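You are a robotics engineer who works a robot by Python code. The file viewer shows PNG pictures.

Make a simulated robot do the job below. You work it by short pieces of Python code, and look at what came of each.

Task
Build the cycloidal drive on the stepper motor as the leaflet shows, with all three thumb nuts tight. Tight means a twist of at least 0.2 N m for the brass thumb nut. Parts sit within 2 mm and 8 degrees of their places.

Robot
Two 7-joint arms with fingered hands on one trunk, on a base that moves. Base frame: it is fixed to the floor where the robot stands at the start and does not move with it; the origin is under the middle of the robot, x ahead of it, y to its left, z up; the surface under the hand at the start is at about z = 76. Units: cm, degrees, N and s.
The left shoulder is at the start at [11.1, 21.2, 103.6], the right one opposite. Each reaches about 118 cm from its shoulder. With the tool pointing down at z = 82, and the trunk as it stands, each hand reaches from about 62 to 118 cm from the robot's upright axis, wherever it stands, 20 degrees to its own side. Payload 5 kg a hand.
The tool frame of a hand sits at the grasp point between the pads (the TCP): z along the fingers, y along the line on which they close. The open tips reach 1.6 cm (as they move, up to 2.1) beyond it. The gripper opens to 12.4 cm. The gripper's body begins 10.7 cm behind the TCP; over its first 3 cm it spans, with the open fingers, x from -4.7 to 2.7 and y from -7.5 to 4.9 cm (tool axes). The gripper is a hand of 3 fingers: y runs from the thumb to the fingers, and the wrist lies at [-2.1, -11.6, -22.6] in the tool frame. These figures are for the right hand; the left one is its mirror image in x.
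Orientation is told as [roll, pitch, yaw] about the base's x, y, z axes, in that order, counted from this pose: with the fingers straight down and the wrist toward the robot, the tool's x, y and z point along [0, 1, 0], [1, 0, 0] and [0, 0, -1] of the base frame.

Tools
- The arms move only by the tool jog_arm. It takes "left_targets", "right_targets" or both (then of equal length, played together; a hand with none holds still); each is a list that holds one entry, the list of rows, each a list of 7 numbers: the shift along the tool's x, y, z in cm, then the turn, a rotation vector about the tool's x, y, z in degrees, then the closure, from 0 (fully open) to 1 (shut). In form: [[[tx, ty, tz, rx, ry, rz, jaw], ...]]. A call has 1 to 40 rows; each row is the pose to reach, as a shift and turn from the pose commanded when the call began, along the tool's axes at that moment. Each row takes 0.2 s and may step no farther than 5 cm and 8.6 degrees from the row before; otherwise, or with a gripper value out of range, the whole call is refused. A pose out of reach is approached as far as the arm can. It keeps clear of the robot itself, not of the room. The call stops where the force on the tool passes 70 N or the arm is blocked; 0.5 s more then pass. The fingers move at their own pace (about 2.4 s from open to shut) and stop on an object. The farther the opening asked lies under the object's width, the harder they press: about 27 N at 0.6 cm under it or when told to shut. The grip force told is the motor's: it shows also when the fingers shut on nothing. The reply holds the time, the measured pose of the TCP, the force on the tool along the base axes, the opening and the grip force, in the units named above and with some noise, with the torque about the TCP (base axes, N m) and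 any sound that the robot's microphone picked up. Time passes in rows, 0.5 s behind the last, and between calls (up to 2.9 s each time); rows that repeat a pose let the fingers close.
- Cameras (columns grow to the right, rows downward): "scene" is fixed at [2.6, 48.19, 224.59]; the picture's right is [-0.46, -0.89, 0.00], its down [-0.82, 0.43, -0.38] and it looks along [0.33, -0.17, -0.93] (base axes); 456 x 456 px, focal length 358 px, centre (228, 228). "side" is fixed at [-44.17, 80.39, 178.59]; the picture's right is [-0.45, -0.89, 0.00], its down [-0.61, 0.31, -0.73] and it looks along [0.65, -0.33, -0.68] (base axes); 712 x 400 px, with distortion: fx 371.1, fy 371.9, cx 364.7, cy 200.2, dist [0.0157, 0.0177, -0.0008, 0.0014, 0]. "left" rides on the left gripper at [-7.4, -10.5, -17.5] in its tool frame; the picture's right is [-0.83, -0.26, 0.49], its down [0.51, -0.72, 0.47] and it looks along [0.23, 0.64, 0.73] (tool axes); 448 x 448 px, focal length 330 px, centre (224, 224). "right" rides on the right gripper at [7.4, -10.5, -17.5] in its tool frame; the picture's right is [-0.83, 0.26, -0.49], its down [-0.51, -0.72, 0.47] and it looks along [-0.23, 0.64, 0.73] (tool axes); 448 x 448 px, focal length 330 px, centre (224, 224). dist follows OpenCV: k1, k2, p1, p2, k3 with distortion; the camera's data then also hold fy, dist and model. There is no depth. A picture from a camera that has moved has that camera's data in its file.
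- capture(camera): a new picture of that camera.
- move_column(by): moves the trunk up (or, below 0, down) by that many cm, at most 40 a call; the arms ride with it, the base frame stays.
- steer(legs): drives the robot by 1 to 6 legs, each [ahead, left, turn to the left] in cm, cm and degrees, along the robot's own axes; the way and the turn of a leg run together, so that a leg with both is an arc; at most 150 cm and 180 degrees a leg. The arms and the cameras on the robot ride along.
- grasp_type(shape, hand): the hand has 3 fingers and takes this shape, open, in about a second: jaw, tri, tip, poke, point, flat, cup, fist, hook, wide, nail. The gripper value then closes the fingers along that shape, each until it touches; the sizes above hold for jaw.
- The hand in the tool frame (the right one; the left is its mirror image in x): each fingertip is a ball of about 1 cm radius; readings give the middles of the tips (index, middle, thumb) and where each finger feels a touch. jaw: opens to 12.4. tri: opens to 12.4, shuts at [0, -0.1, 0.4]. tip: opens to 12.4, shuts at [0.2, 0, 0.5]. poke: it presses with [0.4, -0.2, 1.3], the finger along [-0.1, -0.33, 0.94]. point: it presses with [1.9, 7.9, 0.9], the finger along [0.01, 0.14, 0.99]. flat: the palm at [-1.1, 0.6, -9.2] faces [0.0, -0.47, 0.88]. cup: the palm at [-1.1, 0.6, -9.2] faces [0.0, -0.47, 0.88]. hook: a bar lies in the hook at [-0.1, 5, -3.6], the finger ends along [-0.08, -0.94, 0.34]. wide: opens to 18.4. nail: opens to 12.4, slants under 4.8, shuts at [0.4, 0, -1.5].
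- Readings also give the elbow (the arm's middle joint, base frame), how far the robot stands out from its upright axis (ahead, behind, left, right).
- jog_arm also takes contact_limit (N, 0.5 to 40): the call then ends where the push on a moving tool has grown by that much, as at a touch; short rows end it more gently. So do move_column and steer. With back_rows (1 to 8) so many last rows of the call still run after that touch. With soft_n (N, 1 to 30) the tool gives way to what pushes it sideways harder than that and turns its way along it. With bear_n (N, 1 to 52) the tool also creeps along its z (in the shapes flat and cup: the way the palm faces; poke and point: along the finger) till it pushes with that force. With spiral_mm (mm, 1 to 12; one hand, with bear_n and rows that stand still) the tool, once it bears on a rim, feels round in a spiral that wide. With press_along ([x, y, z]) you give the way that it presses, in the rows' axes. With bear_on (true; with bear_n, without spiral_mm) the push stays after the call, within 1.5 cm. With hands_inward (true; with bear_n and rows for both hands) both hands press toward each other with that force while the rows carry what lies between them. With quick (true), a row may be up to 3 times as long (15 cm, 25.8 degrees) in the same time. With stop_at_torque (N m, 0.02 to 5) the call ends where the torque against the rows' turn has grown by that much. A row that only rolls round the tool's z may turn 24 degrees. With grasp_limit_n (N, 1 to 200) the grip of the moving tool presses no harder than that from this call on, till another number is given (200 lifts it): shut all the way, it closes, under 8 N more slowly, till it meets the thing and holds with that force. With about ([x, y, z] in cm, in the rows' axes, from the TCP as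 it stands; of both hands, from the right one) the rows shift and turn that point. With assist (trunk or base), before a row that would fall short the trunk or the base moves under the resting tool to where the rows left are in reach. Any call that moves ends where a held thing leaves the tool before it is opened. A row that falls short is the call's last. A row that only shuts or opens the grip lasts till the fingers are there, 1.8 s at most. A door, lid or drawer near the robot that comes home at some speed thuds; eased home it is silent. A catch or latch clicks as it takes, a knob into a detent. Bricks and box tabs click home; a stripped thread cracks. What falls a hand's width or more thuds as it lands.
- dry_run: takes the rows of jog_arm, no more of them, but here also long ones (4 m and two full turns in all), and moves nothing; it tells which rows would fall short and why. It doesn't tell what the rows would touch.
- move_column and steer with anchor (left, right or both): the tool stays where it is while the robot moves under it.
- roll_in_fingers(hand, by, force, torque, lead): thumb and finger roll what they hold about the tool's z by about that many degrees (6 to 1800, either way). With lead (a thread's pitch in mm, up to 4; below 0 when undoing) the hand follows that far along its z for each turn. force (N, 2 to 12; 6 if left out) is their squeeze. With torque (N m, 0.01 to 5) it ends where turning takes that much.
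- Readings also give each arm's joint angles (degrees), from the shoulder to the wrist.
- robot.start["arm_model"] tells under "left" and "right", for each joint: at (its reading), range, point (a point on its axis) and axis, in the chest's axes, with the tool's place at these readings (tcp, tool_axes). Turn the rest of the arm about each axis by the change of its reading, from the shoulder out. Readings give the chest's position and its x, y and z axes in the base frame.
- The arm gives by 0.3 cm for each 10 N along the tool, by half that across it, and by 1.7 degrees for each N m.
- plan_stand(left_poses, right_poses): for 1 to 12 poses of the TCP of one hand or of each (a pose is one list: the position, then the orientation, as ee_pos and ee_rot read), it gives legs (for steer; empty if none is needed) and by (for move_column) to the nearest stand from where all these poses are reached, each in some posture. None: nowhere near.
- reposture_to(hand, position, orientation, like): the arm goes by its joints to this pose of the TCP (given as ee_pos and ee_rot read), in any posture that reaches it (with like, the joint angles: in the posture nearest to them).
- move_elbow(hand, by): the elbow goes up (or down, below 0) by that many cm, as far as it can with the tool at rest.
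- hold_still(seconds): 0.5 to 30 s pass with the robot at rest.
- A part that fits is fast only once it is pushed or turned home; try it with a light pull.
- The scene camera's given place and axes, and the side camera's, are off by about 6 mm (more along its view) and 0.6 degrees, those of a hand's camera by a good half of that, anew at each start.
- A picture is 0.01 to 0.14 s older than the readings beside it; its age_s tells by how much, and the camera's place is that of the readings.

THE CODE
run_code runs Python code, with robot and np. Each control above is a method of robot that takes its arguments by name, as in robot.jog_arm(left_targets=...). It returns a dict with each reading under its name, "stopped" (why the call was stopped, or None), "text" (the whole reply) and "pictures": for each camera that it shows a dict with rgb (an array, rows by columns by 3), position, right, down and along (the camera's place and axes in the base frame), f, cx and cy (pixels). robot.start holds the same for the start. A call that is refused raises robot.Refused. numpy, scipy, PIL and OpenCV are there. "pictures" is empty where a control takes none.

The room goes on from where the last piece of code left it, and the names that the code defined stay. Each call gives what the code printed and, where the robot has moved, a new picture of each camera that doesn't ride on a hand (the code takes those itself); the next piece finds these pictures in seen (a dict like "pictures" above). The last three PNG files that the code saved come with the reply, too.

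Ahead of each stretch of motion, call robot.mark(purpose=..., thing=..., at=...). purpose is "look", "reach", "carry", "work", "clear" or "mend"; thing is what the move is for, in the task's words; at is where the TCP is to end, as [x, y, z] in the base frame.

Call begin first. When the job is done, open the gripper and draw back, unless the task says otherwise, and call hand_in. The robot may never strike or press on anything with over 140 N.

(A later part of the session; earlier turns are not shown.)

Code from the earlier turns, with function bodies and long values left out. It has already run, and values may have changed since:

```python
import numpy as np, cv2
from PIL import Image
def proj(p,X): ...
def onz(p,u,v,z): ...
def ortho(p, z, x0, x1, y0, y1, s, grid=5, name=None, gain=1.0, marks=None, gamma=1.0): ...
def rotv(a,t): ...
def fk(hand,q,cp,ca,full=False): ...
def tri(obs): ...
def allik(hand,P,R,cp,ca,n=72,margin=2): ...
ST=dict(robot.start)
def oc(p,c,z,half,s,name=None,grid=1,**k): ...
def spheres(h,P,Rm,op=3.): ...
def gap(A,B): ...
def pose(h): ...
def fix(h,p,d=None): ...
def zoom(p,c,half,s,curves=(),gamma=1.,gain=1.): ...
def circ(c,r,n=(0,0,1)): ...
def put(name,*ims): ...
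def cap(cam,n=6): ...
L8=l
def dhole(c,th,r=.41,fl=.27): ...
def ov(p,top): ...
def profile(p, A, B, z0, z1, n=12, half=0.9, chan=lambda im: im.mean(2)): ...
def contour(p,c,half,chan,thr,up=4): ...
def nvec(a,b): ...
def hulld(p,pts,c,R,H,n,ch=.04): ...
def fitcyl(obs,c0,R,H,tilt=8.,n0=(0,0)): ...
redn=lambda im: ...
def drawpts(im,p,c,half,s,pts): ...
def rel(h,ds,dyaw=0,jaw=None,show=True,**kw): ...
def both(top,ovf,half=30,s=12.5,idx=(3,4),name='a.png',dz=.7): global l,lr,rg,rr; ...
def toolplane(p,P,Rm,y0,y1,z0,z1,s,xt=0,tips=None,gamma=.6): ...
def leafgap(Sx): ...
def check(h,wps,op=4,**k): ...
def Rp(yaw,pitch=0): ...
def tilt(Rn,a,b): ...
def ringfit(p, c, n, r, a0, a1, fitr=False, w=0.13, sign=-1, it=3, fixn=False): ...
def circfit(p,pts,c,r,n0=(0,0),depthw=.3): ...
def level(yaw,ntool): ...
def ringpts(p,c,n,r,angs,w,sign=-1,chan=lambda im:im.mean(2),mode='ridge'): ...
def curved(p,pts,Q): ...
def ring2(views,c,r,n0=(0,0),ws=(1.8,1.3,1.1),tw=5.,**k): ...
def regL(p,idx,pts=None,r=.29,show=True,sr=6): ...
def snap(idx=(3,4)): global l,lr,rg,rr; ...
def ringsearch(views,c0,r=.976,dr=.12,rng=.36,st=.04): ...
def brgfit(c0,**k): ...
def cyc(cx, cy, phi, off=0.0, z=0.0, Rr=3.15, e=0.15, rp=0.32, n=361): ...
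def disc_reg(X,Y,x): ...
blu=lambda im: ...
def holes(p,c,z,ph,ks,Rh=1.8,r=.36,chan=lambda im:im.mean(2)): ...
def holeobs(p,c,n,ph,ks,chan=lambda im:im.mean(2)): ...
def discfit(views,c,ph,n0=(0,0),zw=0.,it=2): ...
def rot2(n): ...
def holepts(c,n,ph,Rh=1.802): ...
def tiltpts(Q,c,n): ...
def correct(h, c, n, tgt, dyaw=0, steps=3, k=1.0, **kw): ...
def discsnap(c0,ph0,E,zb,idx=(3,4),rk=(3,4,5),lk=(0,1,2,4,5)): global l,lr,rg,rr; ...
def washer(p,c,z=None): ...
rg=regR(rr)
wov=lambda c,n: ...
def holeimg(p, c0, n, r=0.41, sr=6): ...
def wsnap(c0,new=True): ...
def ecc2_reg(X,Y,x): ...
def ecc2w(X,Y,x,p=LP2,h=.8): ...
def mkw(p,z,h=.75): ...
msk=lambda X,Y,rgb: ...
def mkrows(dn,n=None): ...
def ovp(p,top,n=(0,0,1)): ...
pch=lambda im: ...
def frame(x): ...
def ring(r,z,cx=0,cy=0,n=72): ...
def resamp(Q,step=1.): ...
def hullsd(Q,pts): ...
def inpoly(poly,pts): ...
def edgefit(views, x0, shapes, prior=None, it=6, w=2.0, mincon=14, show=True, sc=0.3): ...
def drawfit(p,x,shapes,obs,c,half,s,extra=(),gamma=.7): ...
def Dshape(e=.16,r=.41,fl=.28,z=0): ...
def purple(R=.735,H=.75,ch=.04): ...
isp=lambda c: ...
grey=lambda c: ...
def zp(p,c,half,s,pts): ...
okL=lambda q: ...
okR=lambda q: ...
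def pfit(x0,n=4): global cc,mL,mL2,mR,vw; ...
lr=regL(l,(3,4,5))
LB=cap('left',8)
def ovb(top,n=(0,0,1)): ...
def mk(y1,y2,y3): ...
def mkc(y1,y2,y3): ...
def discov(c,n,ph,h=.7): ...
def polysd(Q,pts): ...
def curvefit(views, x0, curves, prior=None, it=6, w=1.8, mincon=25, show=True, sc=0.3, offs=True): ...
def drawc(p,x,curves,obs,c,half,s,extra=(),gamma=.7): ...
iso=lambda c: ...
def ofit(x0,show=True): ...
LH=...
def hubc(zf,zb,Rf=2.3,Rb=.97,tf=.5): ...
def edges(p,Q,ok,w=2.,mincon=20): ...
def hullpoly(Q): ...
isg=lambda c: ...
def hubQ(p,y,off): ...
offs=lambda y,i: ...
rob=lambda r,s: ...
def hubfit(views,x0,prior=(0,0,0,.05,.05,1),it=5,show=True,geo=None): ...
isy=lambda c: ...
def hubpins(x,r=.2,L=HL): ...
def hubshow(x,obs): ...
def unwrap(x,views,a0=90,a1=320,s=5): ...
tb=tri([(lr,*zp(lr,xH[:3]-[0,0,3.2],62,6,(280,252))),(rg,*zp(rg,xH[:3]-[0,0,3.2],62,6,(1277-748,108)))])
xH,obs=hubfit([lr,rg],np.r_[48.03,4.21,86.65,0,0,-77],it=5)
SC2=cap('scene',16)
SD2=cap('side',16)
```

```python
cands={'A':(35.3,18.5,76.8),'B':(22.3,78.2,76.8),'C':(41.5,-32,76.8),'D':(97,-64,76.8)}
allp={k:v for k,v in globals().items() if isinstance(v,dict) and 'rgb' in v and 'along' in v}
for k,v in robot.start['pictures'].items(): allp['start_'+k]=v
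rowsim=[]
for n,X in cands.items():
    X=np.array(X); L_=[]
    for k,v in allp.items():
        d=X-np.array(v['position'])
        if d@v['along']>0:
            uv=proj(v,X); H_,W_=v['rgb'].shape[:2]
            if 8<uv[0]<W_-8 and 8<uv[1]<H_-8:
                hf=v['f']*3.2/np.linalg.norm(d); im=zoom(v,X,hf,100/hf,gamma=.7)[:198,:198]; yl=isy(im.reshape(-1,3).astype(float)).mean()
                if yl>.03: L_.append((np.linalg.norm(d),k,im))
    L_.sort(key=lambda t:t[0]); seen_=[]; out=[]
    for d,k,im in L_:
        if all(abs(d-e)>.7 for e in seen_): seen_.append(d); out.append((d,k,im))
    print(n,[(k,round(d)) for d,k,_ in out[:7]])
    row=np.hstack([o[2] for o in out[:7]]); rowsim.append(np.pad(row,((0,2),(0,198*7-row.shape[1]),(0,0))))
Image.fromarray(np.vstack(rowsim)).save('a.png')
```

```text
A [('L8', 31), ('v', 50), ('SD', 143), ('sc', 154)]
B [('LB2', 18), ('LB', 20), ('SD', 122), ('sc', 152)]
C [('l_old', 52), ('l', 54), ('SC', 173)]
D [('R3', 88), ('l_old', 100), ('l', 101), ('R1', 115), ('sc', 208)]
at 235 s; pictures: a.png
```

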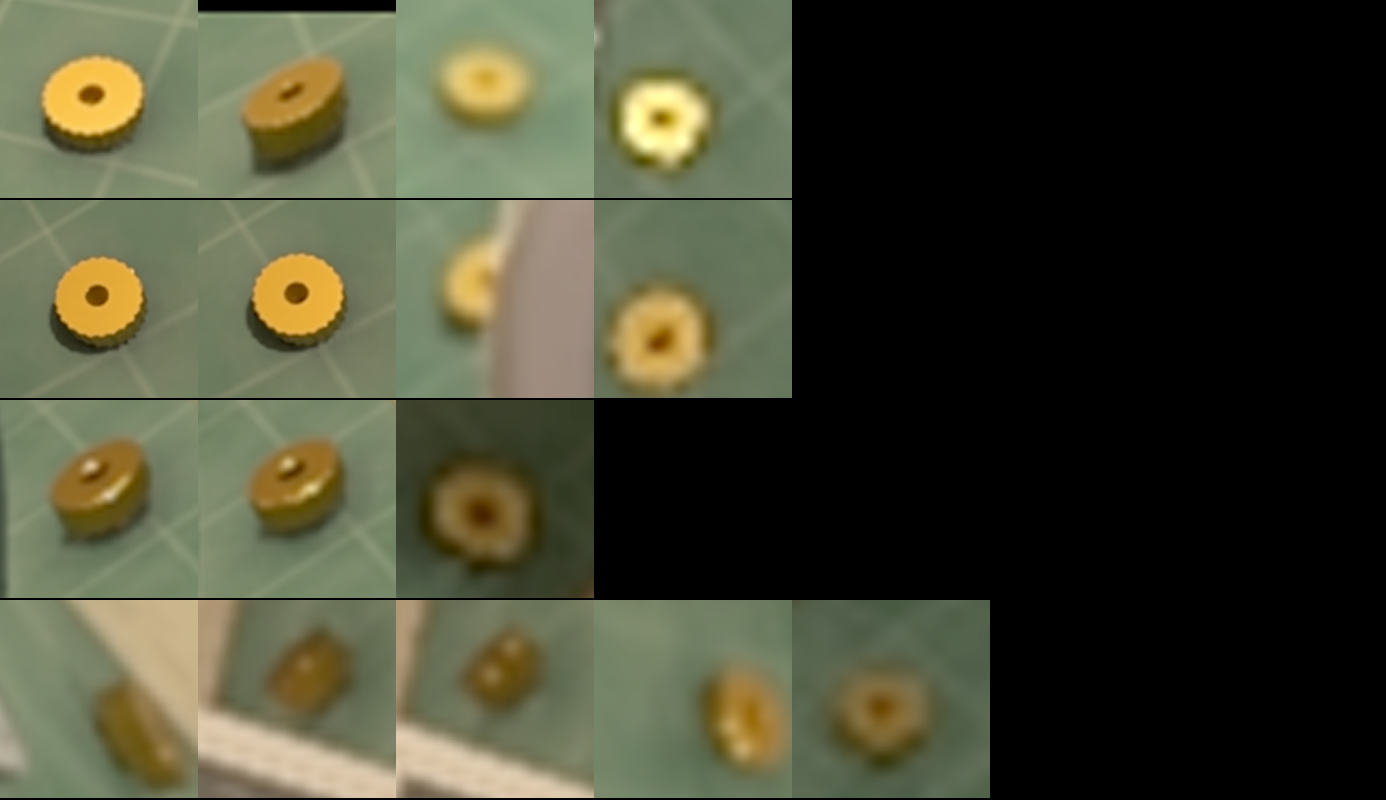

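```python
lq=cap('left',24)
cC=np.array([41.5,-32,77]); cA=np.array([35.3,18.5,77])
print(proj(lq,cC),proj(lq,np.array(cands['D'])))
put('a.png',cv2.resize(lq['rgb'],None,fx=2.4,fy=2.4,interpolation=cv2.INTER_CUBIC))
put('b.png',zoom(lq,cC,18,16,gamma=.7),zoom(LH,cA,18,16,gamma=.7))
put('c.png',oc(lq,cC[:2],77,2.5,80,gamma=.7),oc(LH,cA[:2],77,2.5,80,gamma=.7),oc(L8 if 'position0' in L8 else fix('left',L8),cA[:2],77,2.5,80,gamma=.7))
```

```text
[290.03653276  76.59934197] [ 77.9044621  113.08956096]
at 235 s; pictures: a.png, b.png, c.png
```

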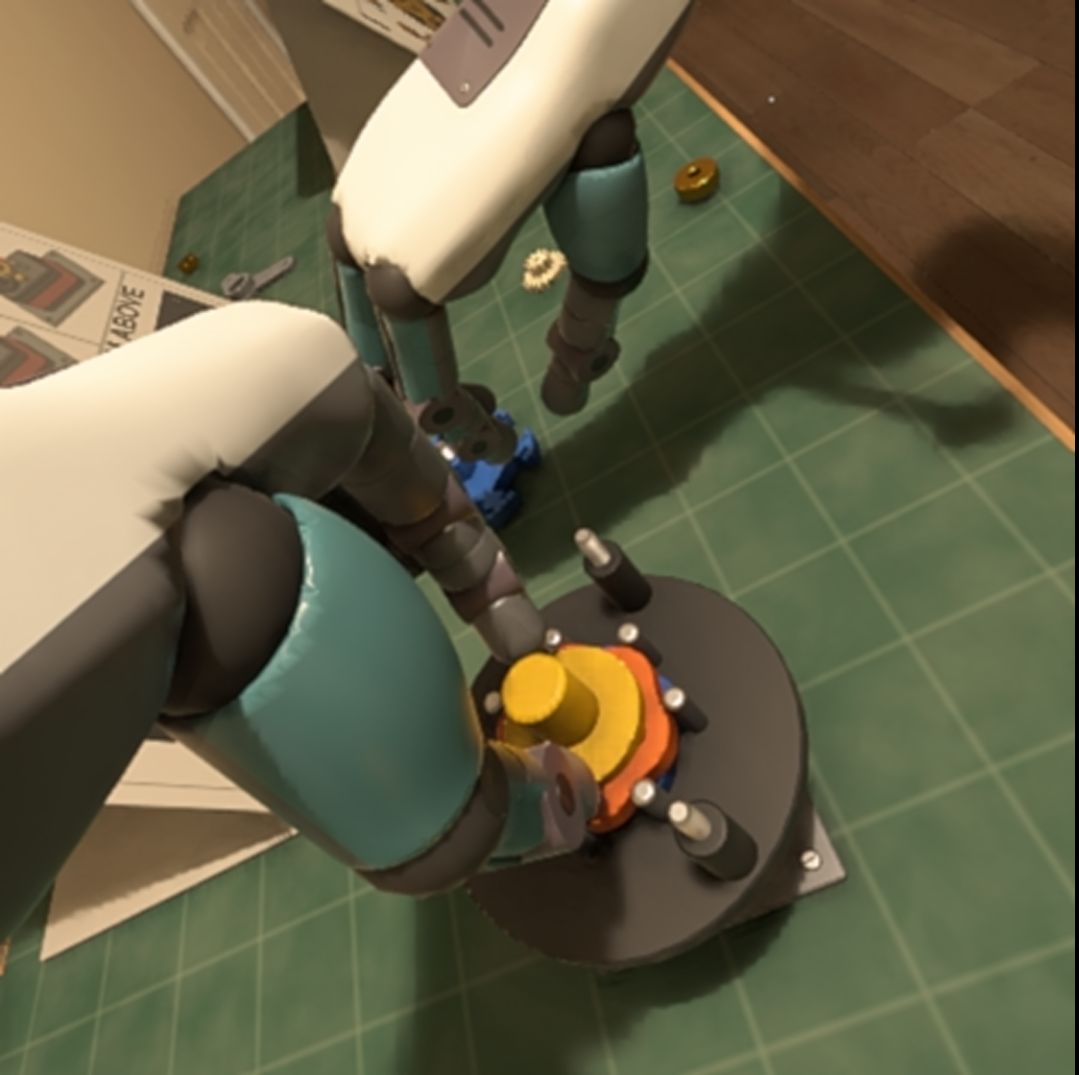

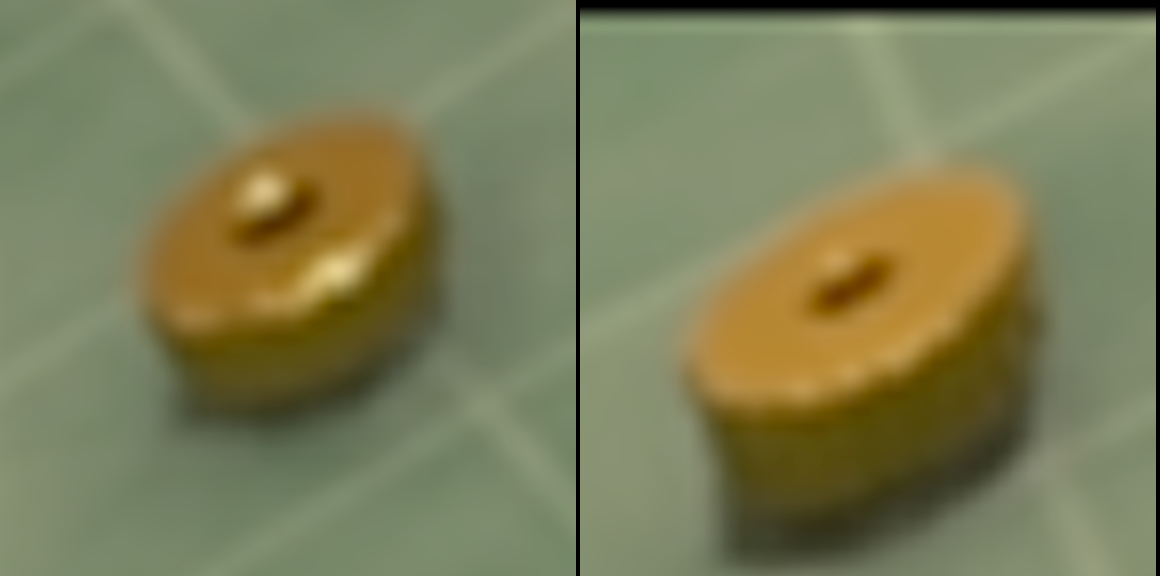

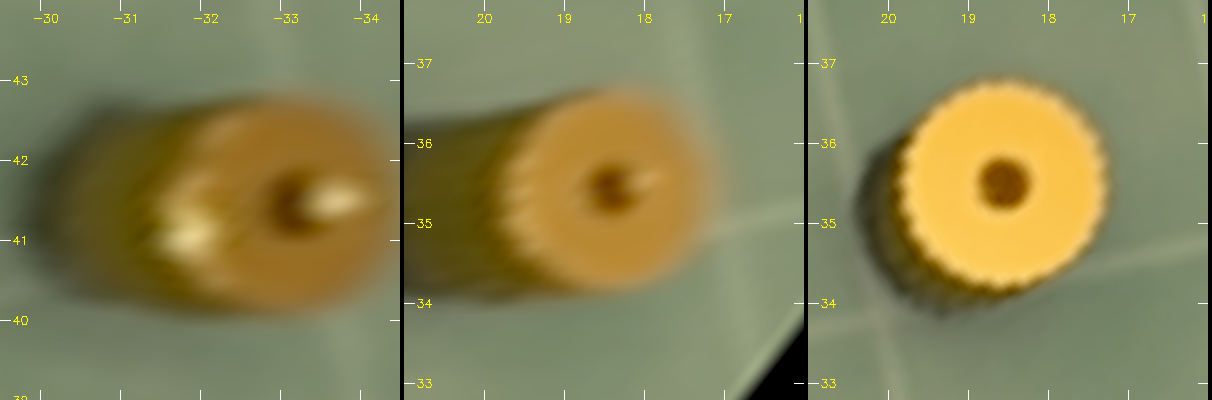

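```python
def sp(p,pt,half=50,s=9,c=(85,-55,76)): return zp(p,np.array(c,float),half,s,pt)
pairs={'giant top R':((200,205),(1133-904,55)),'giant bot R':((302,712),(1260-904,600)),'omni top L':((742,342),(1660-904,125)),'omni plate back L':((520,627),(1463-904,545)),'omni bot L':((785,843),(1755-904,645)),'nutD':((462,240),(1362-904,303)),'spider':((387,468),(1322-904,436))}
for k,(a,b) in pairs.items(): print(k,tri([(SC2,*sp(SC2,a)),(SD2,*sp(SD2,b))]).round(1),onz(SC2,*sp(SC2,a),76 if 'top' not in k else 103).round(1))
print('scene offset check: motor',proj(SC2,[48.02,4.21,86.65]), 'nutC',onz(lq,*(proj(lq,cC)+np.array([275-288,215-288])/16),77.2))
cp,ca=np.array(ST['chest position']),np.array(ST['chest axes'])
for h in('left','right'):
    o=fk(h,np.array(ST[h+'_joint angles']),cp,ca,True); print(h,o[2].round(1).tolist())
put('a.png',zoom(SD2,np.array([470,260.]),130,4,gamma=.5))
put('b.png',zoom(lq,[88,-55,76],40,10,[np.array([97,-64,77.]),np.array([85,-51.5,77.])],gamma=.6))
```

```text
giant top R [ 87.  -33.8 103.6] [ 87.8 -33.7 103. ]
giant bot R [ 72.8 -37.3  77.8] [ 74.  -37.9  76. ]
omni top L [ 68.2 -51.9 103.6] [ 68.9 -52.  103. ]
omni plate back L [ 71.9 -50.7  78. ] [ 73.1 -51.7  76. ]
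omni bot L [ 52.6 -52.1  82.3] [ 54.9 -56.4  76. ]
nutD [ 95.1 -62.4  79. ] [ 97.3 -64.1  76. ]
spider [ 83.4 -49.5  79.2] [ 85.6 -51.1  76. ]
scene offset check: motor [270.68783706 217.53472511] nutC [ 41.42308023 -32.89391521  77.2       ]
left [[-10.7, 17.8, 123.1], [-10.6, 26.1, 123.1], [-1.1, 35.5, 118.0], [23.8, 54.9, 106.1], [33.5, 44.0, 106.1], [47.6, 17.6, 108.6], [48.4, 14.2, 104.4]]
right [[-10.8, -7.8, 123.1], [-10.8, -16.2, 123.1], [-5.7, -27.8, 116.3], [9.1, -53.1, 99.7], [18.4, -41.9, 98.7], [32.3, -15.3, 100.7], [36.8, -14.6, 97.7]]
at 235 s; pictures: a.png, b.png
```

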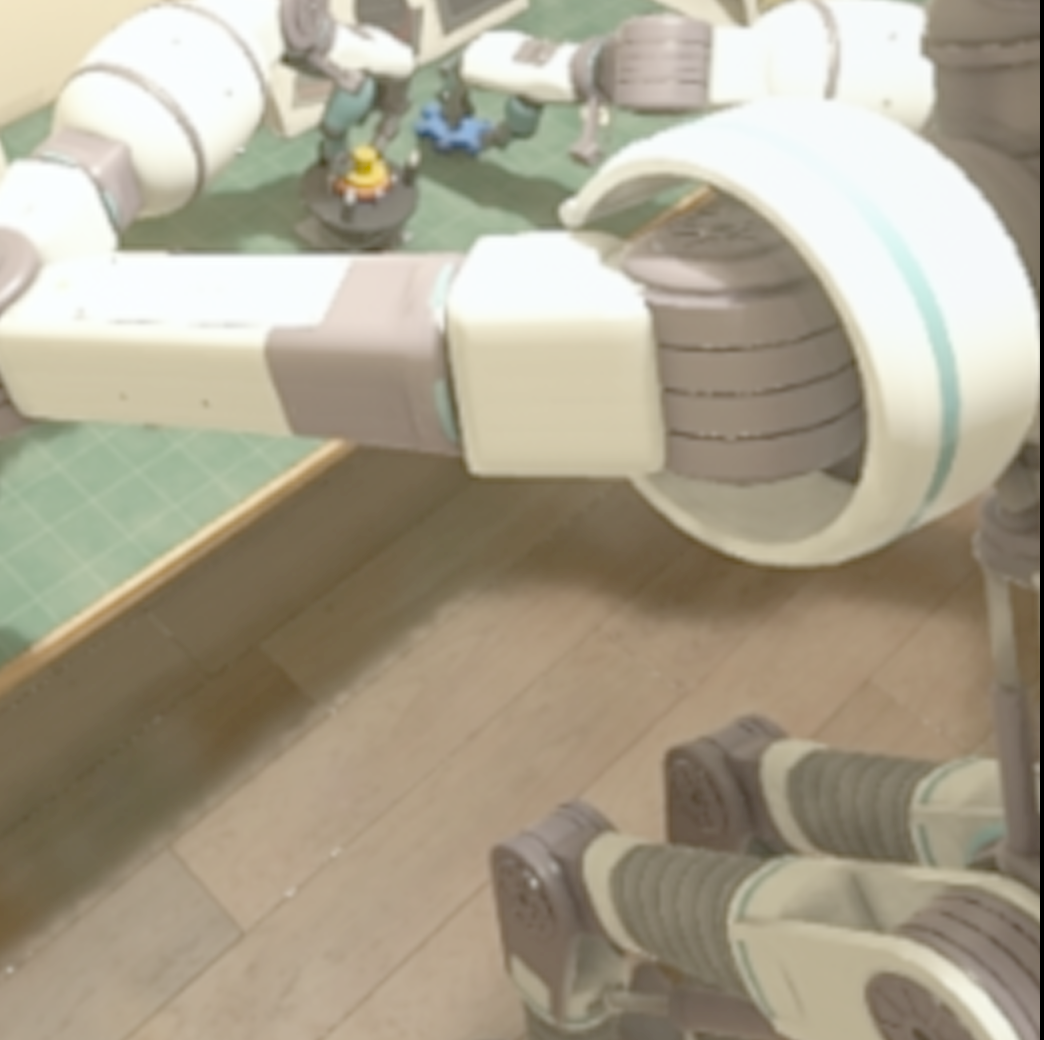

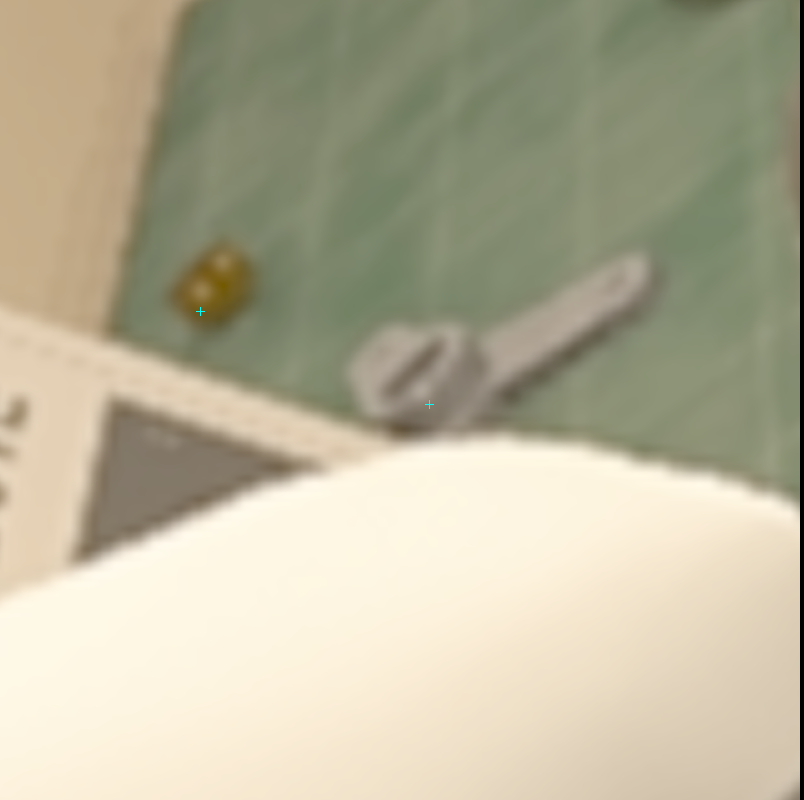

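```python
LEAF=[([43.7,78.2,76.],[52.7,37.2,76.],[57.8,81.2,103.3]),([65,2.7,76.],[74,-38.3,76.],[78.8,6.2,103.3]),([54.9,-56.6,76.],[63.6,-97,76.],[68.7,-53,103.3]),([74.5,-58,76.],[82,-92,76.],[66,-60,96.])]
WN=np.array([np.cos(np.radians(12.9)),np.sin(np.radians(12.9)),0]); WD=WN@[102.6,-64,0]
def leafgap(Sx,each=False):
    c,r=Sx; g=[]
    for (B0,B1,T0) in LEAF:
        B0,B1,T0=map(np.array,(B0,B1,T0)); e1=B1-B0; e2=T0-B0
        u=np.clip((c-B0)@e1/(e1@e1),0,1); v=np.clip((c-B0)@e2/(e2@e2),0,1); g.append((np.linalg.norm(c-(B0+u[:,None]*e1+v[:,None]*e2),axis=1)-r).min())
    return np.round(g,1) if each else min(g)
def wallgap(Sx): return (WD-Sx[0]@WN-Sx[1]).min()
def armsph(h,q,cp,ca,op=3,hand=True):
    P,R,pts,_=fk(h,np.array(q),cp,ca,True); S_,E_,E4,W_=pts[1],pts[3],pts[4],pts[5]
    c=[S_+(E_-S_)*t for t in(.3,.5,.7,.85,1)]+[E_+(W_-E_)*t for t in(.2,.35,.5,.65,.8)]; r=[8,7,7,7,7.5,7,8,8,7.5,5.5]
    if not hand: return np.array(c),np.array(r,float)
    a,b=spheres(h,P,R,op); k=[0]+list(range(2,len(b))); return np.vstack([c,a[k],W_]),np.r_[r,b[k],5]
BASE0=np.array([-18.1,4.42,-0.1]); cp0,ca0=np.array(ST['chest position']),np.array(ST['chest axes'])
def chest(b):
    Rz=rotv([0,0,1],np.radians(b[2]-BASE0[2])); return np.r_[b[:2],0]+Rz@(cp0-np.r_[BASE0[:2],0]),ca0@Rz.T
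def fam(h,P,R,cp,ca,n=48):
    Q=allik(h,P,R,cp,ca,n,4); return Q[(Q[:,5]<0)&(Q[:,2]<-20)&(Q[:,0]>0)]
SPI=np.array([85.3,-51.8,77.5]); ND=np.array([97,-65,77.]); PW,RW=pose('right')
tasks=[('spider',SPI,Rp(-35)),('D',ND,Rp(-50)),('motor',np.array([48.2,4.3,85.]),Rp(-87)),('A',np.array([35.3,18.5,77]),Rp(-30))]
res=[]
for bx in(-10,-4,2,8):
  for by in(-45,-35,-25,-15):
    for hd in(-40,-25,-10,5,20):
        if (29.5-.225*by-bx)*.975<29: continue
        cp,ca=chest(np.array([bx,by,hd])); row=[]
        for nm,P,R in tasks:
            Q=fam('left',P,R,cp,ca,24); row.append(len(Q))
            if not len(Q): break
        if len(row)==4 and row[-1]:
            Q=fam('right',PW,RW,cp,ca,24); print(bx,by,hd,row,len(Q))
```

```text
-10 -45 -40 [4, 7, 6, 5] 0
-10 -35 -40 [5, 7, 5, 2] 0
-4 -45 -40 [4, 6, 4, 3] 0
-4 -45 -25 [7, 7, 7, 4] 0
-4 -35 -40 [5, 7, 3, 1] 0
-4 -35 -25 [7, 8, 7, 2] 6
-4 -25 -40 [6, 8, 5, 2] 7
2 -45 -25 [5, 7, 5, 3] 0
2 -45 -10 [8, 9, 5, 5] 6
2 -35 -25 [7, 8, 7, 1] 7
2 -35 -10 [9, 8, 5, 3] 10
2 -25 -40 [6, 7, 4, 4] 8
2 -25 -25 [8, 8, 6, 5] 10
8 -45 -25 [5, 7, 4, 1] 0
8 -45 -10 [8, 9, 5, 3] 5
8 -45 5 [9, 9, 2, 6] 5
at 235 s; pictures: none, as the robot has not moved
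```

```python
for b in([2,-25,-25],[2,-35,-10],[3,-30,-20]):
    cp,ca=chest(np.array(b,float)); print('BASE',b)
    Qr=fam('right',PW,RW,cp,ca,24); qr=Qr[np.argmin(abs(Qr[:,0]-65))]; print(' right',Qr.round(0).tolist()); Sr=armsph('right',qr,cp,ca,2); print(' right elbow',fk('right',qr,cp,ca,True)[2][3].round(0),leafgap(Sr,True))
    for nm,P,R in tasks:
        print(nm)
        for q in fam('left',P,R,cp,ca,24):
            Sl=armsph('left',q,cp,ca); print('  ',q.round(0),'el',fk('left',q,cp,ca,True)[2][3].round(0),'leaf',leafgap(Sl,True),'wall',wallgap(Sl).round(1),'right',gap(Sl,Sr).round(1))
```

```text
leaf [24.2 16.8 53.9 60.2] wall 28.6 right 5.0
   [ 136.  128. -123.  133.  101.  -64.  -62.] el [ 12.  38. 113.] leaf [24.2 16.8 53.9 60.2] wall 28.6 right 5.0
   [ 116.  122. -113.  133.  109.  -51.  -66.] el [ 15.  39. 123.] leaf [24.2 16.8 53.9 60.2] wall 28.7 right 5.0
   [ 90. 119. -98. 133. 120. -38. -74.] el [ 20.  39. 132.] leaf [24.2 16.9 53.9 60.2] wall 28.7 right 5.0
   [ 62. 119. -80. 133. 139. -26. -91.] el [ 27.  36. 140.] leaf [24.2 16.9 53.9 60.2] wall 28.7 right 5.0
   [  18.  129.  -57.  133. -147.  -24. -161.] el [ 41.  24. 150.] leaf [24.2 16.9 53.9 60.2] wall 28.6 right 5.0
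A
   [  92.  140. -130.  134.  152.   -1.  -95.] el [  3.  35. 136.] leaf [22.5 27.5 72.6 79.6] wall 41.3 right 21.2
   [  78.  131. -127.  134.  -92.  -14.  154.] el [ 12.  36. 140.] leaf [22.5 27.5 72.6 79.6] wall 41.3 right 21.2
   [  59.  124. -119.  134.  -87.  -28.  154.] el [ 23.  35. 143.] leaf [22.5 27.5 72.1 78.2] wall 41.3 right 21.2
   [  36.  119. -106.  134.  -84.  -42.  156.] el [ 33.  33. 143.] leaf [22.5 27.5 69.7 76. ] wall 38.7 right 21.2
   [  7. 117. -88. 134. -81. -56. 158.] el [ 43.  29. 141.] leaf [22.5 27.5 66.9 73.4] wall 30.1 right 20.6
BASE [2, -35, -10]
 right [[122.0, -18.0, -122.0, 117.0, 29.0, -93.0, 114.0], [110.0, -12.0, -116.0, 117.0, 21.0, -99.0, 101.0], [99.0, -7.0, -110.0, 117.0, 12.0, -103.0, 89.0], [87.0, -4.0, -102.0, 117.0, 1.0, -104.0, 75.0], [75.0, -2.0, -94.0, 117.0, -9.0, -103.0, 61.0], [62.0, -2.0, -86.0, 117.0, -19.0, -100.0, 48.0], [50.0, -4.0, -78.0, 117.0, -27.0, -95.0, 36.0], [38.0, -7.0, -71.0, 117.0, -35.0, -88.0, 25.0], [27.0, -12.0, -64.0, 117.0, -41.0, -80.0, 14.0], [16.0, -18.0, -58.0, 117.0, -45.0, -71.0, 4.0]]
 right elbow [ 33. -56.  84.] [46.  15.6 15.4 27.5]
spider
   [ 63.   4. -26.  83.  17. -76.   2.] el [ 43. -19.  86.] leaf [50.2  6.2  5.   7.3] wall 8.5 right -7.2
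   [ 68.  12. -38.  83.  25. -72.  12.] el [ 47. -13.  89.] leaf [44.8  6.2  5.   7.3] wall 8.5 right -9.2
   [ 75.  18. -51.  83.  33. -67.  22.] el [50. -9. 93.] leaf [40.8  6.2  5.   7.3] wall 8.5 right -8.1
   [ 84.  23. -66.  83.  40. -61.  31.] el [54. -6. 99.] leaf [38.4  6.2  5.   7.3] wall 8.5 right -1.1
   [ 94.  26. -82.  83.  46. -54.  40.] el [ 56.  -5. 105.] leaf [37.9  6.2  5.   7.3] wall 8.5 right 2.8
   [104.  26. -98.  83.  51. -46.  49.] el [ 59.  -5. 112.] leaf [39.2  6.2  5.   7.3] wall 8.5 right 6.1
   [ 115.   23. -114.   83.   56.  -38.   58.] el [ 60.  -7. 119.] leaf [42.7  6.2  5.   7.3] wall 8.5 right 8.8
   [ 123.   19. -129.   83.   58.  -30.   68.] el [ 61. -11. 125.] leaf [48.3  6.2  5.   7.3] wall 8.5 right 10.5
   [ 130.   12. -142.   83.   57.  -21.   81.] el [ 60. -16. 130.] leaf [55.   6.2  5.   7.3] wall 8.5 right 12.0
D
   [ 90.  -9. -32.  30.  36. -54. -21.] el [ 54. -32. 104.] leaf [63.6  6.   2.6 10.8] wall 0.5 right 2.7
   [ 92.  -6. -46.  30.  48. -51. -17.] el [ 55. -30. 105.] leaf [62.6  5.5  3.4 11.8] wall 0.5 right 3.1
   [ 95.  -4. -61.  30.  61. -48. -14.] el [ 56. -29. 106.] leaf [61.9  5.2  4.1 12.5] wall 0.5 right 3.5
   [ 98.  -3. -75.  30.  74. -44. -12.] el [ 57. -28. 108.] leaf [61.5  5.1  4.6 13.1] wall 0.5 right 4.3
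   [102.  -2. -89.  30.  88. -40. -11.] el [ 57. -28. 110.] leaf [61.6  5.2  4.9 13.4] wall 0.5 right 5.2
   [ 106.   -2. -104.   30.  103.  -36.  -11.] el [ 58. -29. 112.] leaf [62.2  5.4  5.  13.4] wall 0.5 right 6.3
   [ 109.   -4. -118.   30.  119.  -33.  -14.] el [ 58. -29. 114.] leaf [63.1  5.9  4.9 13.4] wall 0.5 right 7.4
   [ 112.   -6. -132.   30.  138.  -30.  -19.] el [ 58. -31. 116.] leaf [64.2  6.4  4.7 13.4] wall 0.5 right 8.4
motor
   [ 159.  117. -138.  123.  104.  -75.  -68.] el [  8.  30. 108.] leaf [24.2 16.9 53.9 60.1] wall 28.7 right 5.0
   [ 135.  109. -124.  123.  111.  -62.  -72.] el [ 10.  33. 118.] leaf [24.2 16.9 53.9 60.2] wall 28.7 right 5.0
   [ 92. 105. -91. 123. 122. -50. -80.] el [ 14.  33. 127.] leaf [24.2 16.9 53.9 60.2] wall 28.7 right 5.0
   [ 48. 109. -57. 123. 137. -40. -92.] el [ 19.  31. 135.] leaf [24.2 16.9 53.9 60.2] wall 28.7 right 5.0
   [  23.  117.  -42.  123.  159.  -32. -111.] el [ 25.  27. 142.] leaf [24.2 16.9 53.9 60.2] wall 28.7 right 5.0
A
   [ 118.  136. -124.  125.   98.  -32.  -47.] el [-12.  26. 121.] leaf [22.5 27.5 72.5 79.5] wall 41.3 right 21.1
   [ 102.  129. -120.  125.  112.  -19.  -55.] el [ -7.  28. 129.] leaf [22.5 27.5 72.5 79.5] wall 41.3 right 21.1
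   [  82.  123. -112.  125.  160.   -9.  -98.] el [  1.  30. 136.] leaf [22.5 27.5 72.5 79.1] wall 41.3 right 21.1
BASE [3, -30, -20]
 right [[108.0, -14.0, -117.0, 120.0, 16.0, -97.0, 96.0], [96.0, -9.0, -111.0, 120.0, 8.0, -100.0, 83.0], [84.0, -5.0, -104.0, 120.0, -1.0, -101.0, 69.0], [72.0, -3.0, -96.0, 120.0, -10.0, -99.0, 56.0], [59.0, -2.0, -89.0, 120.0, -19.0, -96.0, 43.0], [47.0, -3.0, -81.0, 120.0, -26.0, -91.0, 30.0], [35.0, -6.0, -74.0, 120.0, -32.0, -84.0, 18.0], [23.0, -10.0, -67.0, 120.0, -37.0, -76.0, 7.0], [11.0, -16.0, -61.0, 120.0, -40.0, -68.0, -4.0]]
 right elbow [ 28. -55.  83.] [46.  15.6 20.  32.9]
spider
   [ 61.  12. -25.  88.  18. -77.  10.] el [ 47. -14.  85.] leaf [45.2  6.2  5.   7.3] wall 8.5 right -9.3
   [ 66.  20. -37.  88.  25. -73.  21.] el [51. -9. 89.] leaf [40.2  5.8  5.   7.3] wall 8.5 right -8.9
   [ 74.  27. -52.  88.  33. -68.  31.] el [55. -5. 94.] leaf [36.9  5.1  5.   7.3] wall 8.5 right -2.5
   [ 84.  32. -68.  88.  39. -62.  41.] el [ 59.  -3. 101.] leaf [35.3  4.9  5.   7.3] wall 8.5 right 2.7
   [ 96.  35. -85.  88.  44. -54.  50.] el [ 62.  -2. 108.] leaf [35.6  5.1  5.   7.3] wall 8.5 right 5.7
   [ 108.   34. -103.   88.   49.  -47.   60.] el [ 64.  -4. 115.] leaf [38.1  5.7  5.   7.3] wall 8.5 right 7.7
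   [ 119.   30. -120.   88.   51.  -38.   70.] el [ 65.  -7. 122.] leaf [43.1  6.2  5.   7.3] wall 8.5 right 9.5
   [ 128.   24. -136.   88.   52.  -30.   82.] el [ 65. -11. 128.] leaf [49.7  6.2  5.   7.3] wall 8.5 right 11.0
D
   [ 83.  -2. -24.  42.  27. -59. -15.] el [ 55. -29.  99.] leaf [59.6  4.4  4.7 11.5] wall 0.5 right 0.1
   [ 86.   3. -38.  42.  38. -56.  -9.] el [ 57. -26. 100.] leaf [57.9  3.5  5.9 12.7] wall 0.5 right 0.6
   [ 90.   7. -52.  42.  49. -52.  -4.] el [ 59. -25. 102.] leaf [56.6  2.9  7.  13.4] wall 0.5 right 1.7
   [ 94.   9. -67.  42.  61. -48.  -0.] el [ 61. -23. 105.] leaf [55.8  2.6  7.6 13.4] wall 0.5 right 3.2
   [ 99.  11. -82.  42.  72. -43.   3.] el [ 62. -23. 108.] leaf [55.7  2.7  7.9 13.4] wall 0.5 right 4.8
   [105.  11. -97.  42.  85. -37.   5.] el [ 63. -23. 112.] leaf [56.4  3.   8.1 13.4] wall 0.5 right 5.9
   [ 110.    9. -112.   42.   99.  -32.    4.] el [ 63. -24. 115.] leaf [57.7  3.6  8.1 13.4] wall 0.5 right 6.9
   [ 114.    7. -126.   42.  116.  -26.    1.] el [ 63. -26. 118.] leaf [59.3  4.5  7.9 13.4] wall 0.5 right 7.8
   [ 118.    3. -141.   42.  138.  -22.   -8.] el [ 63. -28. 120.] leaf [61.4  5.5  7.5 13.4] wall 0.5 right 8.6
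motor
   [ 155.  134. -129.  130.   98.  -81.  -64.] el [  8.  30. 103.] leaf [24.2 16.9 53.9 60.2] wall 28.7 right 5.0
   [ 138.  126. -123.  130.  104.  -68.  -67.] el [ 10.  34. 112.] leaf [24.2 16.9 53.9 60.2] wall 28.7 right 5.0
   [ 117.  120. -112.  130.  112.  -54.  -72.] el [ 13.  36. 122.] leaf [24.2 16.9 53.9 60.2] wall 28.7 right 5.0
   [ 89. 116. -96. 130. 123. -42. -80.] el [ 18.  35. 131.] leaf [24.2 16.9 53.9 60.2] wall 28.7 right 5.0
   [ 60. 117. -77. 130. 141. -31. -96.] el [ 24.  33. 139.] leaf [24.2 16.9 53.9 60.2] wall 28.7 right 5.0
   [  16.  129.  -54.  130. -156.  -27. -154.] el [ 38.  22. 150.] leaf [24.2 16.9 53.9 60.2] wall 28.7 right 5.0
A
   [  94.  138. -126.  130.  137.   -8.  -81.] el [ -0.  31. 135.] leaf [22.5 27.5 72.5 78.8] wall 41.3 right 21.2
   [  59.  124. -114.  130. -100.  -24.  166.] el [ 19.  32. 143.] leaf [22.5 27.5 70.5 76.4] wall 41.3 right 21.2
   [  35.  120. -101.  130.  -92.  -38.  163.] el [ 29.  30. 144.] leaf [22.5 27.5 68.2 74.4] wall 41.3 right 21.2
   [  9. 119. -85. 130. -87. -52. 163.] el [ 39.  26. 142.] leaf [22.5 27.5 65.5 71.9] wall 34.4 right 19.7
at 235 s; pictures: none, as the robot has not moved
```

```python
isb=lambda c:(c[:,2]<.6*c[:,1])&(c[:,0]>1.0*c[:,1])
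L8c=L8 if 'position0' in L8 else fix('left',L8)
for p,c0 in((LH,(35.4,18.4)),(L8c,(35.5,18.55)),(LB,(22.35,78.13))):
    pass
ims=[]
for p,c0 in((LH,(35.4,18.4)),(L8c,(35.5,18.55)),(LB,(22.35,78.13))):
    zt=77.2; c=onz(p,*proj(p,[*c0,77. if p is not LB else 77.2]),zt); hf=330*2.2/np.linalg.norm(c-p['position'])
    ims.append(zoom(p,c-[0,0,.5],hf,240/hf,[circ(c,1.25),(circ(c-[0,0,1.0],1.25),(255,0,0)),(circ(c-[0,0,1.3],1.25),(0,0,255))],gamma=.55))
put('a.png',*ims)
def best(h,P,R,cp,ca):
    out=[]
    for q in fam(h,P,R,cp,ca,24):
        S_=armsph(h,q,cp,ca); out.append((round(leafgap(S_),1),q.round(0),fk(h,q,cp,ca,True)[2][3].round(0),round(wallgap(S_),1)))
    return out
for bx,by,hd in[(x,y,h) for y in(-50,-60,-70) for x in(round(29.5-.225*y-31),) for h in(-15,0,12,25)]:
    cp,ca=chest(np.array([bx,by,hd],float)); s=f'{bx} {by} {hd}:'
    for h,nm,P,R in(('left','spi',SPI,Rp(-35)),('right','D',ND,Rp(70)),('left','D',ND,Rp(-50)),('right','spi',SPI,Rp(90))):
        o=best(h,P,R,cp,ca); s+=f' | {h[0]}-{nm} '+(f'q4 {o[0][1][3]:.0f} '+' '.join(f'{a[0]:.0f}' for a in o) if o else '-')
    print(s)
```

```text
10 -50 -15: | l-spi q4 107 5 5 5 5 5 5 | r-D q4 49 -2 -4 -6 -7 -7 -7 -7 -6 | l-D q4 78 2 1 0 0 0 1 3 5 | r-spi q4 70 -2 -4 -5 -5 -6 -6 -7 -7
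10 -50 0: | l-spi q4 98 5 5 5 5 5 5 5 5 | r-D q4 65 -0 -3 -5 -7 -7 -7 -6 | l-D q4 64 2 4 3 2 2 2 3 4 6 | r-spi q4 82 1 -1 -4 -6 -6 -7 -7 -7
10 -50 12: | l-spi q4 90 5 5 5 5 5 5 5 5 5 | r-D q4 74 0 -3 -6 -7 -7 -6 | l-D q4 50 1 3 4 4 4 4 5 6 6 | r-spi q4 90 2 -1 -4 -6 -7 -7 -7
10 -50 25: | l-spi q4 80 5 5 5 5 5 5 5 5 5 5 | r-D q4 82 1 -3 -6 -7 | l-D - | r-spi q4 97 2 -1 -5 -7 -7
12 -60 -15: | l-spi q4 112 5 5 5 5 5 | r-D q4 55 -2 -4 -7 -7 -7 -7 -6 -6 | l-D q4 87 3 1 1 1 1 2 4 | r-spi q4 70 -0 -2 -5 -6 -6 -7 -8 -7 -7
12 -60 0: | l-spi q4 104 5 5 5 5 5 5 5 5 | r-D q4 70 -0 -3 -6 -7 -6 -6 -6 | l-D q4 75 2 4 3 2 2 3 4 5 7 | r-spi q4 82 1 -2 -5 -7 -7 -7 -8 -7
12 -60 12: | l-spi q4 96 5 5 5 5 5 5 5 5 5 | r-D q4 79 3 -0 -4 -6 -6 -5 -6 | l-D q4 64 -1 1 3 4 4 4 4 5 6 7 | r-spi q4 91 2 -2 -6 -7 -7 -7 -7
12 -60 25: | l-spi q4 87 5 5 5 5 5 5 5 5 5 5 | r-D q4 87 3 -0 -4 -6 -6 | l-D q4 49 0 2 2 3 4 4 4 | r-spi q4 99 2 -2 -6 -6 -6
14 -70 -15: | l-spi q4 115 5 5 5 | r-D q4 57 -0 -3 -5 -7 -6 -6 -6 -6 -6 | l-D q4 93 3 2 2 3 4 6 | r-spi q4 67 1 -1 -4 -6 -7 -7 -7 -8 -7
14 -70 0: | l-spi q4 107 5 5 5 5 5 5 | r-D q4 72 2 -1 -4 -6 -5 -6 -6 -7 | l-D q4 83 2 4 4 3 3 4 5 7 | r-spi q4 80 2 0 -3 -6 -6 -6 -6 -8 -7
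14 -70 12: | l-spi q4 100 5 5 5 5 5 5 5 5 | r-D q4 81 2 -1 -4 -5 -6 -7 -7 | l-D q4 73 -2 1 3 4 4 5 5 6 7 | r-spi q4 89 3 1 -3 -6 -6 -7 -7 -8
14 -70 25: | l-spi q4 91 5 5 5 5 5 5 5 5 5 | r-D q4 90 3 -0 -3 -4 -6 | l-D q4 60 -3 -1 1 2 2 3 4 4 4 | r-spi q4 97 4 1 -3 -7 -7 -7 -7
at 235 s; pictures: a.png
```

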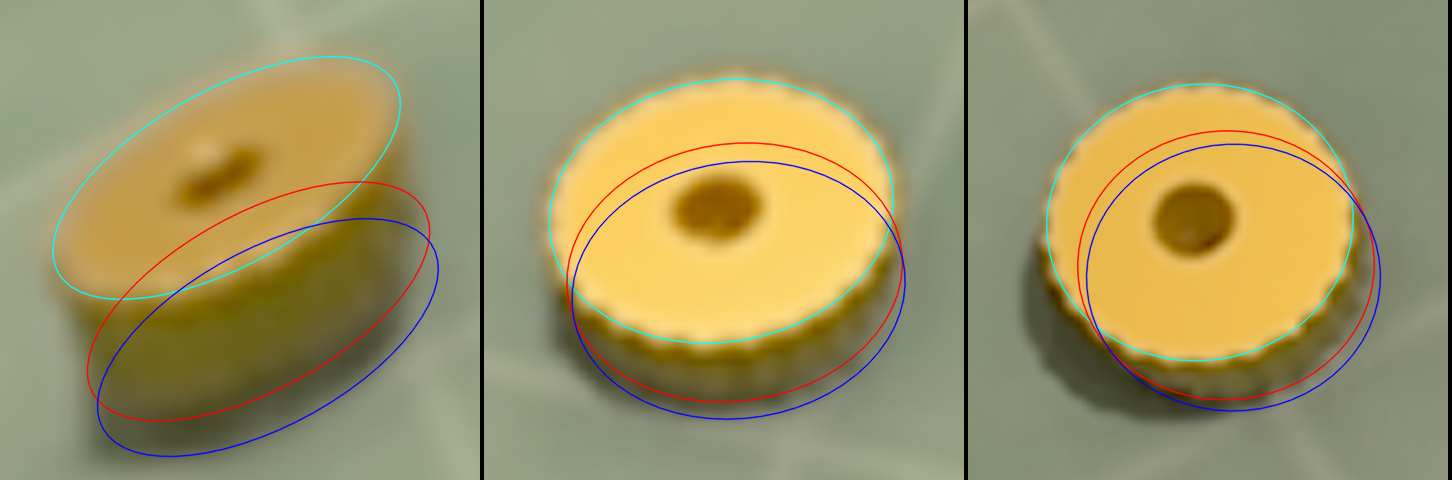

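```python
ND=np.array([97,-65,76.4]); SPI=np.array([85.3,-51.8,77.2])
def bench(Sx):
    c,r=Sx; dx=np.maximum((29.5-.225*c[:,1]-c[:,0])*.975,0); return (np.hypot(dx,np.maximum(c[:,2]-76,0))-r).min()
out=[]
for bx in(0,3,6):
  for by in(-42,-38,-34,-30,-26):
    for hd in(-25,-20,-15,-10,-5,0):
        de=(29.5-.225*by-bx)*.975
        if de<29.5: continue
        cp,ca=chest(np.array([bx,by,hd],float))
        QD=fam('left',ND,Rp(-50),cp,ca,12); QM=fam('left',np.array([48.2,4.3,86.]),Rp(-80),cp,ca,24); Qr=fam('right',PW,RW,cp,ca,24)
        if not(len(QD) and len(QM) and len(Qr)): continue
        qr=Qr[np.argmin(abs(Qr[:,0]-75))]; qm=QM[np.argmin(abs(QM[:,0]-95))]; qd=QD[np.argmin(abs(QD[:,0]-98))]
        Sr=armsph('right',qr,cp,ca,2); Sd=armsph('left',qd,cp,ca)
        if qd[3]>30: print(bx,by,hd,'edge',round(de),'D',qd.round(0),round(leafgap(Sd),1),round(gap(Sd,Sr),1),'M',qm.round(0),'R',qr.round(0),round(bench(armsph('right',qr,cp,ca,hand=False)),1))
```

```text
0 -42 -25 edge 38 D [103.  31. -93.  57.  83. -37.   4.] 3.0 8.2 M [  97.  127. -102.  116.  133.  -52.  -93.] R [ 51. -19. -89. 102. -24. -89.  37.] 10.3
0 -42 -20 edge 38 D [101.  23. -89.  51.  82. -39.  -1.] 3.5 4.9 M [ 102.  121. -102.  117.  128.  -54.  -87.] R [  78.  -18. -100.  104.   -4.  -97.   64.] 11.2
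0 -42 -15 edge 38 D [100.  14. -84.  44.  81. -41.  -7.] 4.2 5.3 M [ 110.  115. -104.  116.  123.  -57.  -81.] R [ 69. -13. -93. 105. -12. -98.  55.] 7.4
0 -42 -10 edge 38 D [ 99.   5. -79.  35.  80. -43. -14.] 4.0 3.4 M [ 81. 108. -82. 116. 131. -50. -86.] R [  73.  -10.  -92.  107.  -10. -100.   59.] 7.2
0 -38 -25 edge 37 D [102.  26. -91.  52.  82. -38.   3.] 2.9 6.3 M [ 101.  127. -103.  121.  128.  -50.  -85.] R [  77.  -16. -101.  107.   -4.  -96.   62.] 11.3
0 -38 -20 edge 37 D [101.  18. -87.  45.  81. -40.  -2.] 3.5 4.6 M [ 107.  121. -104.  121.  122.  -53.  -79.] R [  81.  -13. -101.  109.   -2.  -98.   66.] 11.9
0 -38 -15 edge 37 D [ 99.   9. -82.  37.  80. -42.  -9.] 4.5 5.0 M [ 84. 113. -87. 121. 131. -45. -84.] R [ 72.  -9. -93. 110. -10. -99.  57.] 7.4
0 -34 -25 edge 36 D [101.  21. -89.  46.  81. -39.   2.] 3.0 5.8 M [ 105.  126. -105.  125.  122.  -49.  -77.] R [  81.  -12. -102.  112.   -2.  -95.   64.] 12.1
0 -34 -20 edge 36 D [100.  12. -84.  38.  80. -41.  -5.] 3.9 4.9 M [ 85. 118. -91. 125. 130. -41. -82.] R [ 71.  -7. -94. 113. -10. -97.  54.] 8.2
0 -30 -25 edge 35 D [101.  15. -87.  39.  81. -40.  -1.] 3.4 5.1 M [ 85. 122. -95. 129. 129. -36. -80.] R [ 71.  -6. -95. 116.  -9. -94.  52.] 9.6
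3 -42 -25 edge 35 D [102.  34. -92.  64.  76. -38.  11.] 1.8 7.8 M [  96.  130. -103.  119.  134.  -51.  -95.] R [ 60. -19. -97. 105. -18. -95.  48.] 7.8
3 -42 -20 edge 35 D [100.  26. -88.  59.  75. -40.   7.] 2.2 5.9 M [ 101.  125. -103.  119.  128.  -53.  -88.] R [  76.  -18. -101.  106.   -6. -100.   64.] 9.6
3 -42 -15 edge 35 D [ 99.  18. -84.  54.  74. -42.   2.] 2.7 4.2 M [ 108.  119. -104.  119.  123.  -57.  -83.] R [  79.  -15. -101.  108.   -3. -103.   68.] 10.8
3 -42 -10 edge 35 D [ 97.  10. -80.  47.  73. -44.  -4.] 3.5 4.4 M [ 83. 111. -86. 119. 131. -49. -87.] R [  71.  -10.  -93.  109.  -13. -103.   59.] 5.6
3 -42 -5 edge 35 D [ 97.   1. -75.  39.  72. -45. -11.] 4.6 2.3 M [ 85. 104. -83. 118. 126. -52. -82.] R [  73.   -7.  -93.  111.  -11. -106.   62.] 6.5
3 -38 -25 edge 34 D [101.  29. -90.  60.  74. -39.  11.] 1.6 6.5 M [ 100.  130. -104.  124.  128.  -49.  -87.] R [  76.  -16. -103.  110.   -6.  -99.   62.] 9.5
3 -38 -20 edge 34 D [100.  21. -86.  55.  74. -41.   6.] 2.1 5.5 M [ 105.  124. -105.  124.  122.  -52.  -81.] R [  79.  -14. -102.  111.   -4. -101.   66.] 10.4
3 -38 -15 edge 34 D [ 98.  13. -82.  48.  73. -43.   1.] 2.8 4.9 M [ 85. 116. -90. 124. 131. -44. -86.] R [  70.   -9.  -95.  113.  -12. -101.   56.] 5.5
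3 -38 -10 edge 34 D [ 97.   4. -78.  40.  72. -44.  -6.] 3.8 4.2 M [ 88. 109. -88. 123. 125. -47. -80.] R [  73.   -6.  -94.  115.  -11. -104.   60.] 5.9
3 -34 -25 edge 33 D [101.  24. -88.  55.  73. -40.  11.] 1.6 5.6 M [ 103.  129. -106.  128.  122.  -48.  -79.] R [  79.  -12. -103.  114.   -4.  -99.   64.] 10.4
3 -34 -20 edge 33 D [ 99.  16. -84.  49.  73. -42.   5.] 2.2 5.1 M [ 85. 121. -94. 128. 130. -40. -84.] R [ 69.  -7. -96. 116. -12. -99.  54.] 6.2
3 -34 -15 edge 33 D [ 98.   7. -80.  41.  72. -43.  -1.] 3.1 4.2 M [ 89. 114. -92. 127. 124. -43. -77.] R [  72.   -4.  -95.  118.  -11. -102.   58.] 6.0
3 -34 -10 edge 33 D [ 98.  -3. -75.  31.  71. -44. -10.] 4.5 3.8 M [ 93. 108. -92. 127. 119. -46. -71.] R [  75.   -1.  -95.  119.   -9. -104.   62.] 6.7
3 -30 -25 edge 32 D [100.  19. -86.  49.  73. -41.   9.] 1.8 5.1 M [ 85. 125. -97. 132. 129. -35. -82.] R [ 69.  -6. -97. 119. -11. -97.  52.] 7.5
3 -30 -20 edge 32 D [ 99.  10. -82.  42.  73. -42.   2.] 2.6 4.7 M [ 89. 119. -95. 132. 122. -38. -74.] R [ 72.  -3. -96. 120. -10. -99.  56.] 6.8
3 -30 -15 edge 32 D [ 98.   0. -77.  32.  72. -43.  -6.] 3.9 3.8 M [ 93. 112. -95. 131. 117. -42. -68.] R [  74.    0.  -96.  122.   -9. -102.   59.] 6.8
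3 -26 -25 edge 32 D [100.  13. -84.  41.  74. -41.   6.] 2.2 5.1 M [ 89. 123. -98. 136. 120. -34. -71.] R [ 72.  -1. -97. 123.  -9. -96.  54.] 8.3
3 -26 -20 edge 32 D [ 99.   3. -79.  31.  73. -42.  -2.] 3.4 4.3 M [ 93. 116. -97. 135. 114. -37. -63.] R [ 74.   2. -97. 124.  -9. -98.  57.] 7.8
6 -42 -25 edge 32 D [101.  36. -92.  71.  69. -39.  18.] 0.4 7.8 M [  95.  133. -105.  121.  134.  -50.  -97.] R [ 58. -18. -99. 107. -20. -98.  48.] 5.9
6 -42 -20 edge 32 D [ 99.  29. -88.  67.  69. -41.  14.] 0.8 6.5 M [ 100.  128. -104.  122.  128.  -53.  -90.] R [  74.  -18. -103.  108.   -8. -103.   64.] 8.2
6 -42 -15 edge 32 D [ 98.  21. -84.  62.  69. -43.   9.] 1.4 5.0 M [ 106.  122. -104.  122.  123.  -56.  -84.] R [  77.  -15. -102.  110.   -6. -106.   67.] 9.6
6 -42 -10 edge 32 D [ 96.  13. -80.  56.  68. -45.   3.] 2.1 3.3 M [ 84. 114. -88. 122. 131. -48. -89.] R [  80.  -12. -102.  111.   -3. -108.   71.] 11.0
6 -42 -5 edge 32 D [ 95.   5. -76.  50.  67. -47.  -2.] 2.9 3.6 M [ 87. 107. -86. 121. 126. -51. -84.] R [  71.   -8.  -94.  113.  -13. -109.   62.] 5.3
6 -42 0 edge 32 D [ 94.  -4. -72.  42.  65. -48.  -9.] 4.0 3.9 M [ 90. 101. -85. 120. 122. -54. -79.] R [  62.   -4.  -86.  115.  -23. -107.   52.] 0.6
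6 -38 -25 edge 31 D [100.  32. -90.  67.  68. -40.  18.] 0.1 6.5 M [  98.  133. -105.  126.  128.  -48.  -90.] R [  74.  -16. -104.  112.   -8. -102.   62.] 7.9
6 -38 -20 edge 31 D [ 99.  24. -86.  62.  68. -42.  13.] 0.6 5.6 M [ 104.  127. -105.  126.  123.  -51.  -83.] R [  77.  -14. -103.  114.   -6. -104.   65.] 9.0
6 -38 -15 edge 31 D [ 97.  16. -82.  57.  67. -44.   8.] 1.3 4.8 M [ 85. 119. -93. 126. 130. -43. -88.] R [  80.  -11. -103.  115.   -4. -106.   69.] 10.4
6 -38 -10 edge 31 D [ 96.   8. -78.  51.  66. -46.   3.] 2.2 4.2 M [ 88. 113. -91. 126. 125. -46. -81.] R [  70.   -6.  -96.  117.  -13. -107.   60.] 4.6
6 -38 -5 edge 31 D [ 95.  -0. -74.  43.  65. -47.  -4.] 3.2 3.4 M [ 92. 106. -90. 125. 121. -49. -76.] R [  73.   -3.  -95.  118.  -12. -109.   63.] 5.8
6 -38 0 edge 31 D [ 94. -10. -69.  34.  64. -47. -11.] 4.5 3.4 M [100.  99. -94. 124. 117. -53. -72.] R [  63.    0.  -87.  120.  -21. -108.   53.] 0.6
6 -34 -25 edge 30 D [100.  27. -88.  63.  67. -41.  18.] -0.1 5.7 M [ 102.  132. -107.  131.  122.  -47.  -81.] R [  77.  -12. -105.  117.   -6. -102.   64.] 8.8
6 -34 -20 edge 30 D [ 98.  19. -84.  57.  67. -43.  13.] 0.6 4.9 M [ 85. 124. -96. 131. 130. -39. -86.] R [  80.  -10. -104.  118.   -5. -104.   67.] 10.0
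6 -34 -15 edge 30 D [ 97.  11. -80.  51.  66. -45.   7.] 1.5 4.4 M [ 89. 117. -94. 130. 124. -42. -79.] R [  70.   -5.  -97.  120.  -13. -105.   58.] 4.3
6 -34 -10 edge 30 D [ 96.   2. -76.  44.  65. -46.   1.] 2.5 3.6 M [ 93. 111. -94. 130. 119. -45. -73.] R [  72.   -2.  -96.  121.  -12. -107.   61.] 5.3
6 -34 -5 edge 30 D [ 95.  -7. -71.  35.  64. -46.  -7.] 3.8 3.1 M [ 99. 104. -96. 129. 115. -48. -68.] R [  75.    1.  -96.  123.  -11. -110.   65.] 6.5
at 235 s; pictures: none, as the robot has not moved
```

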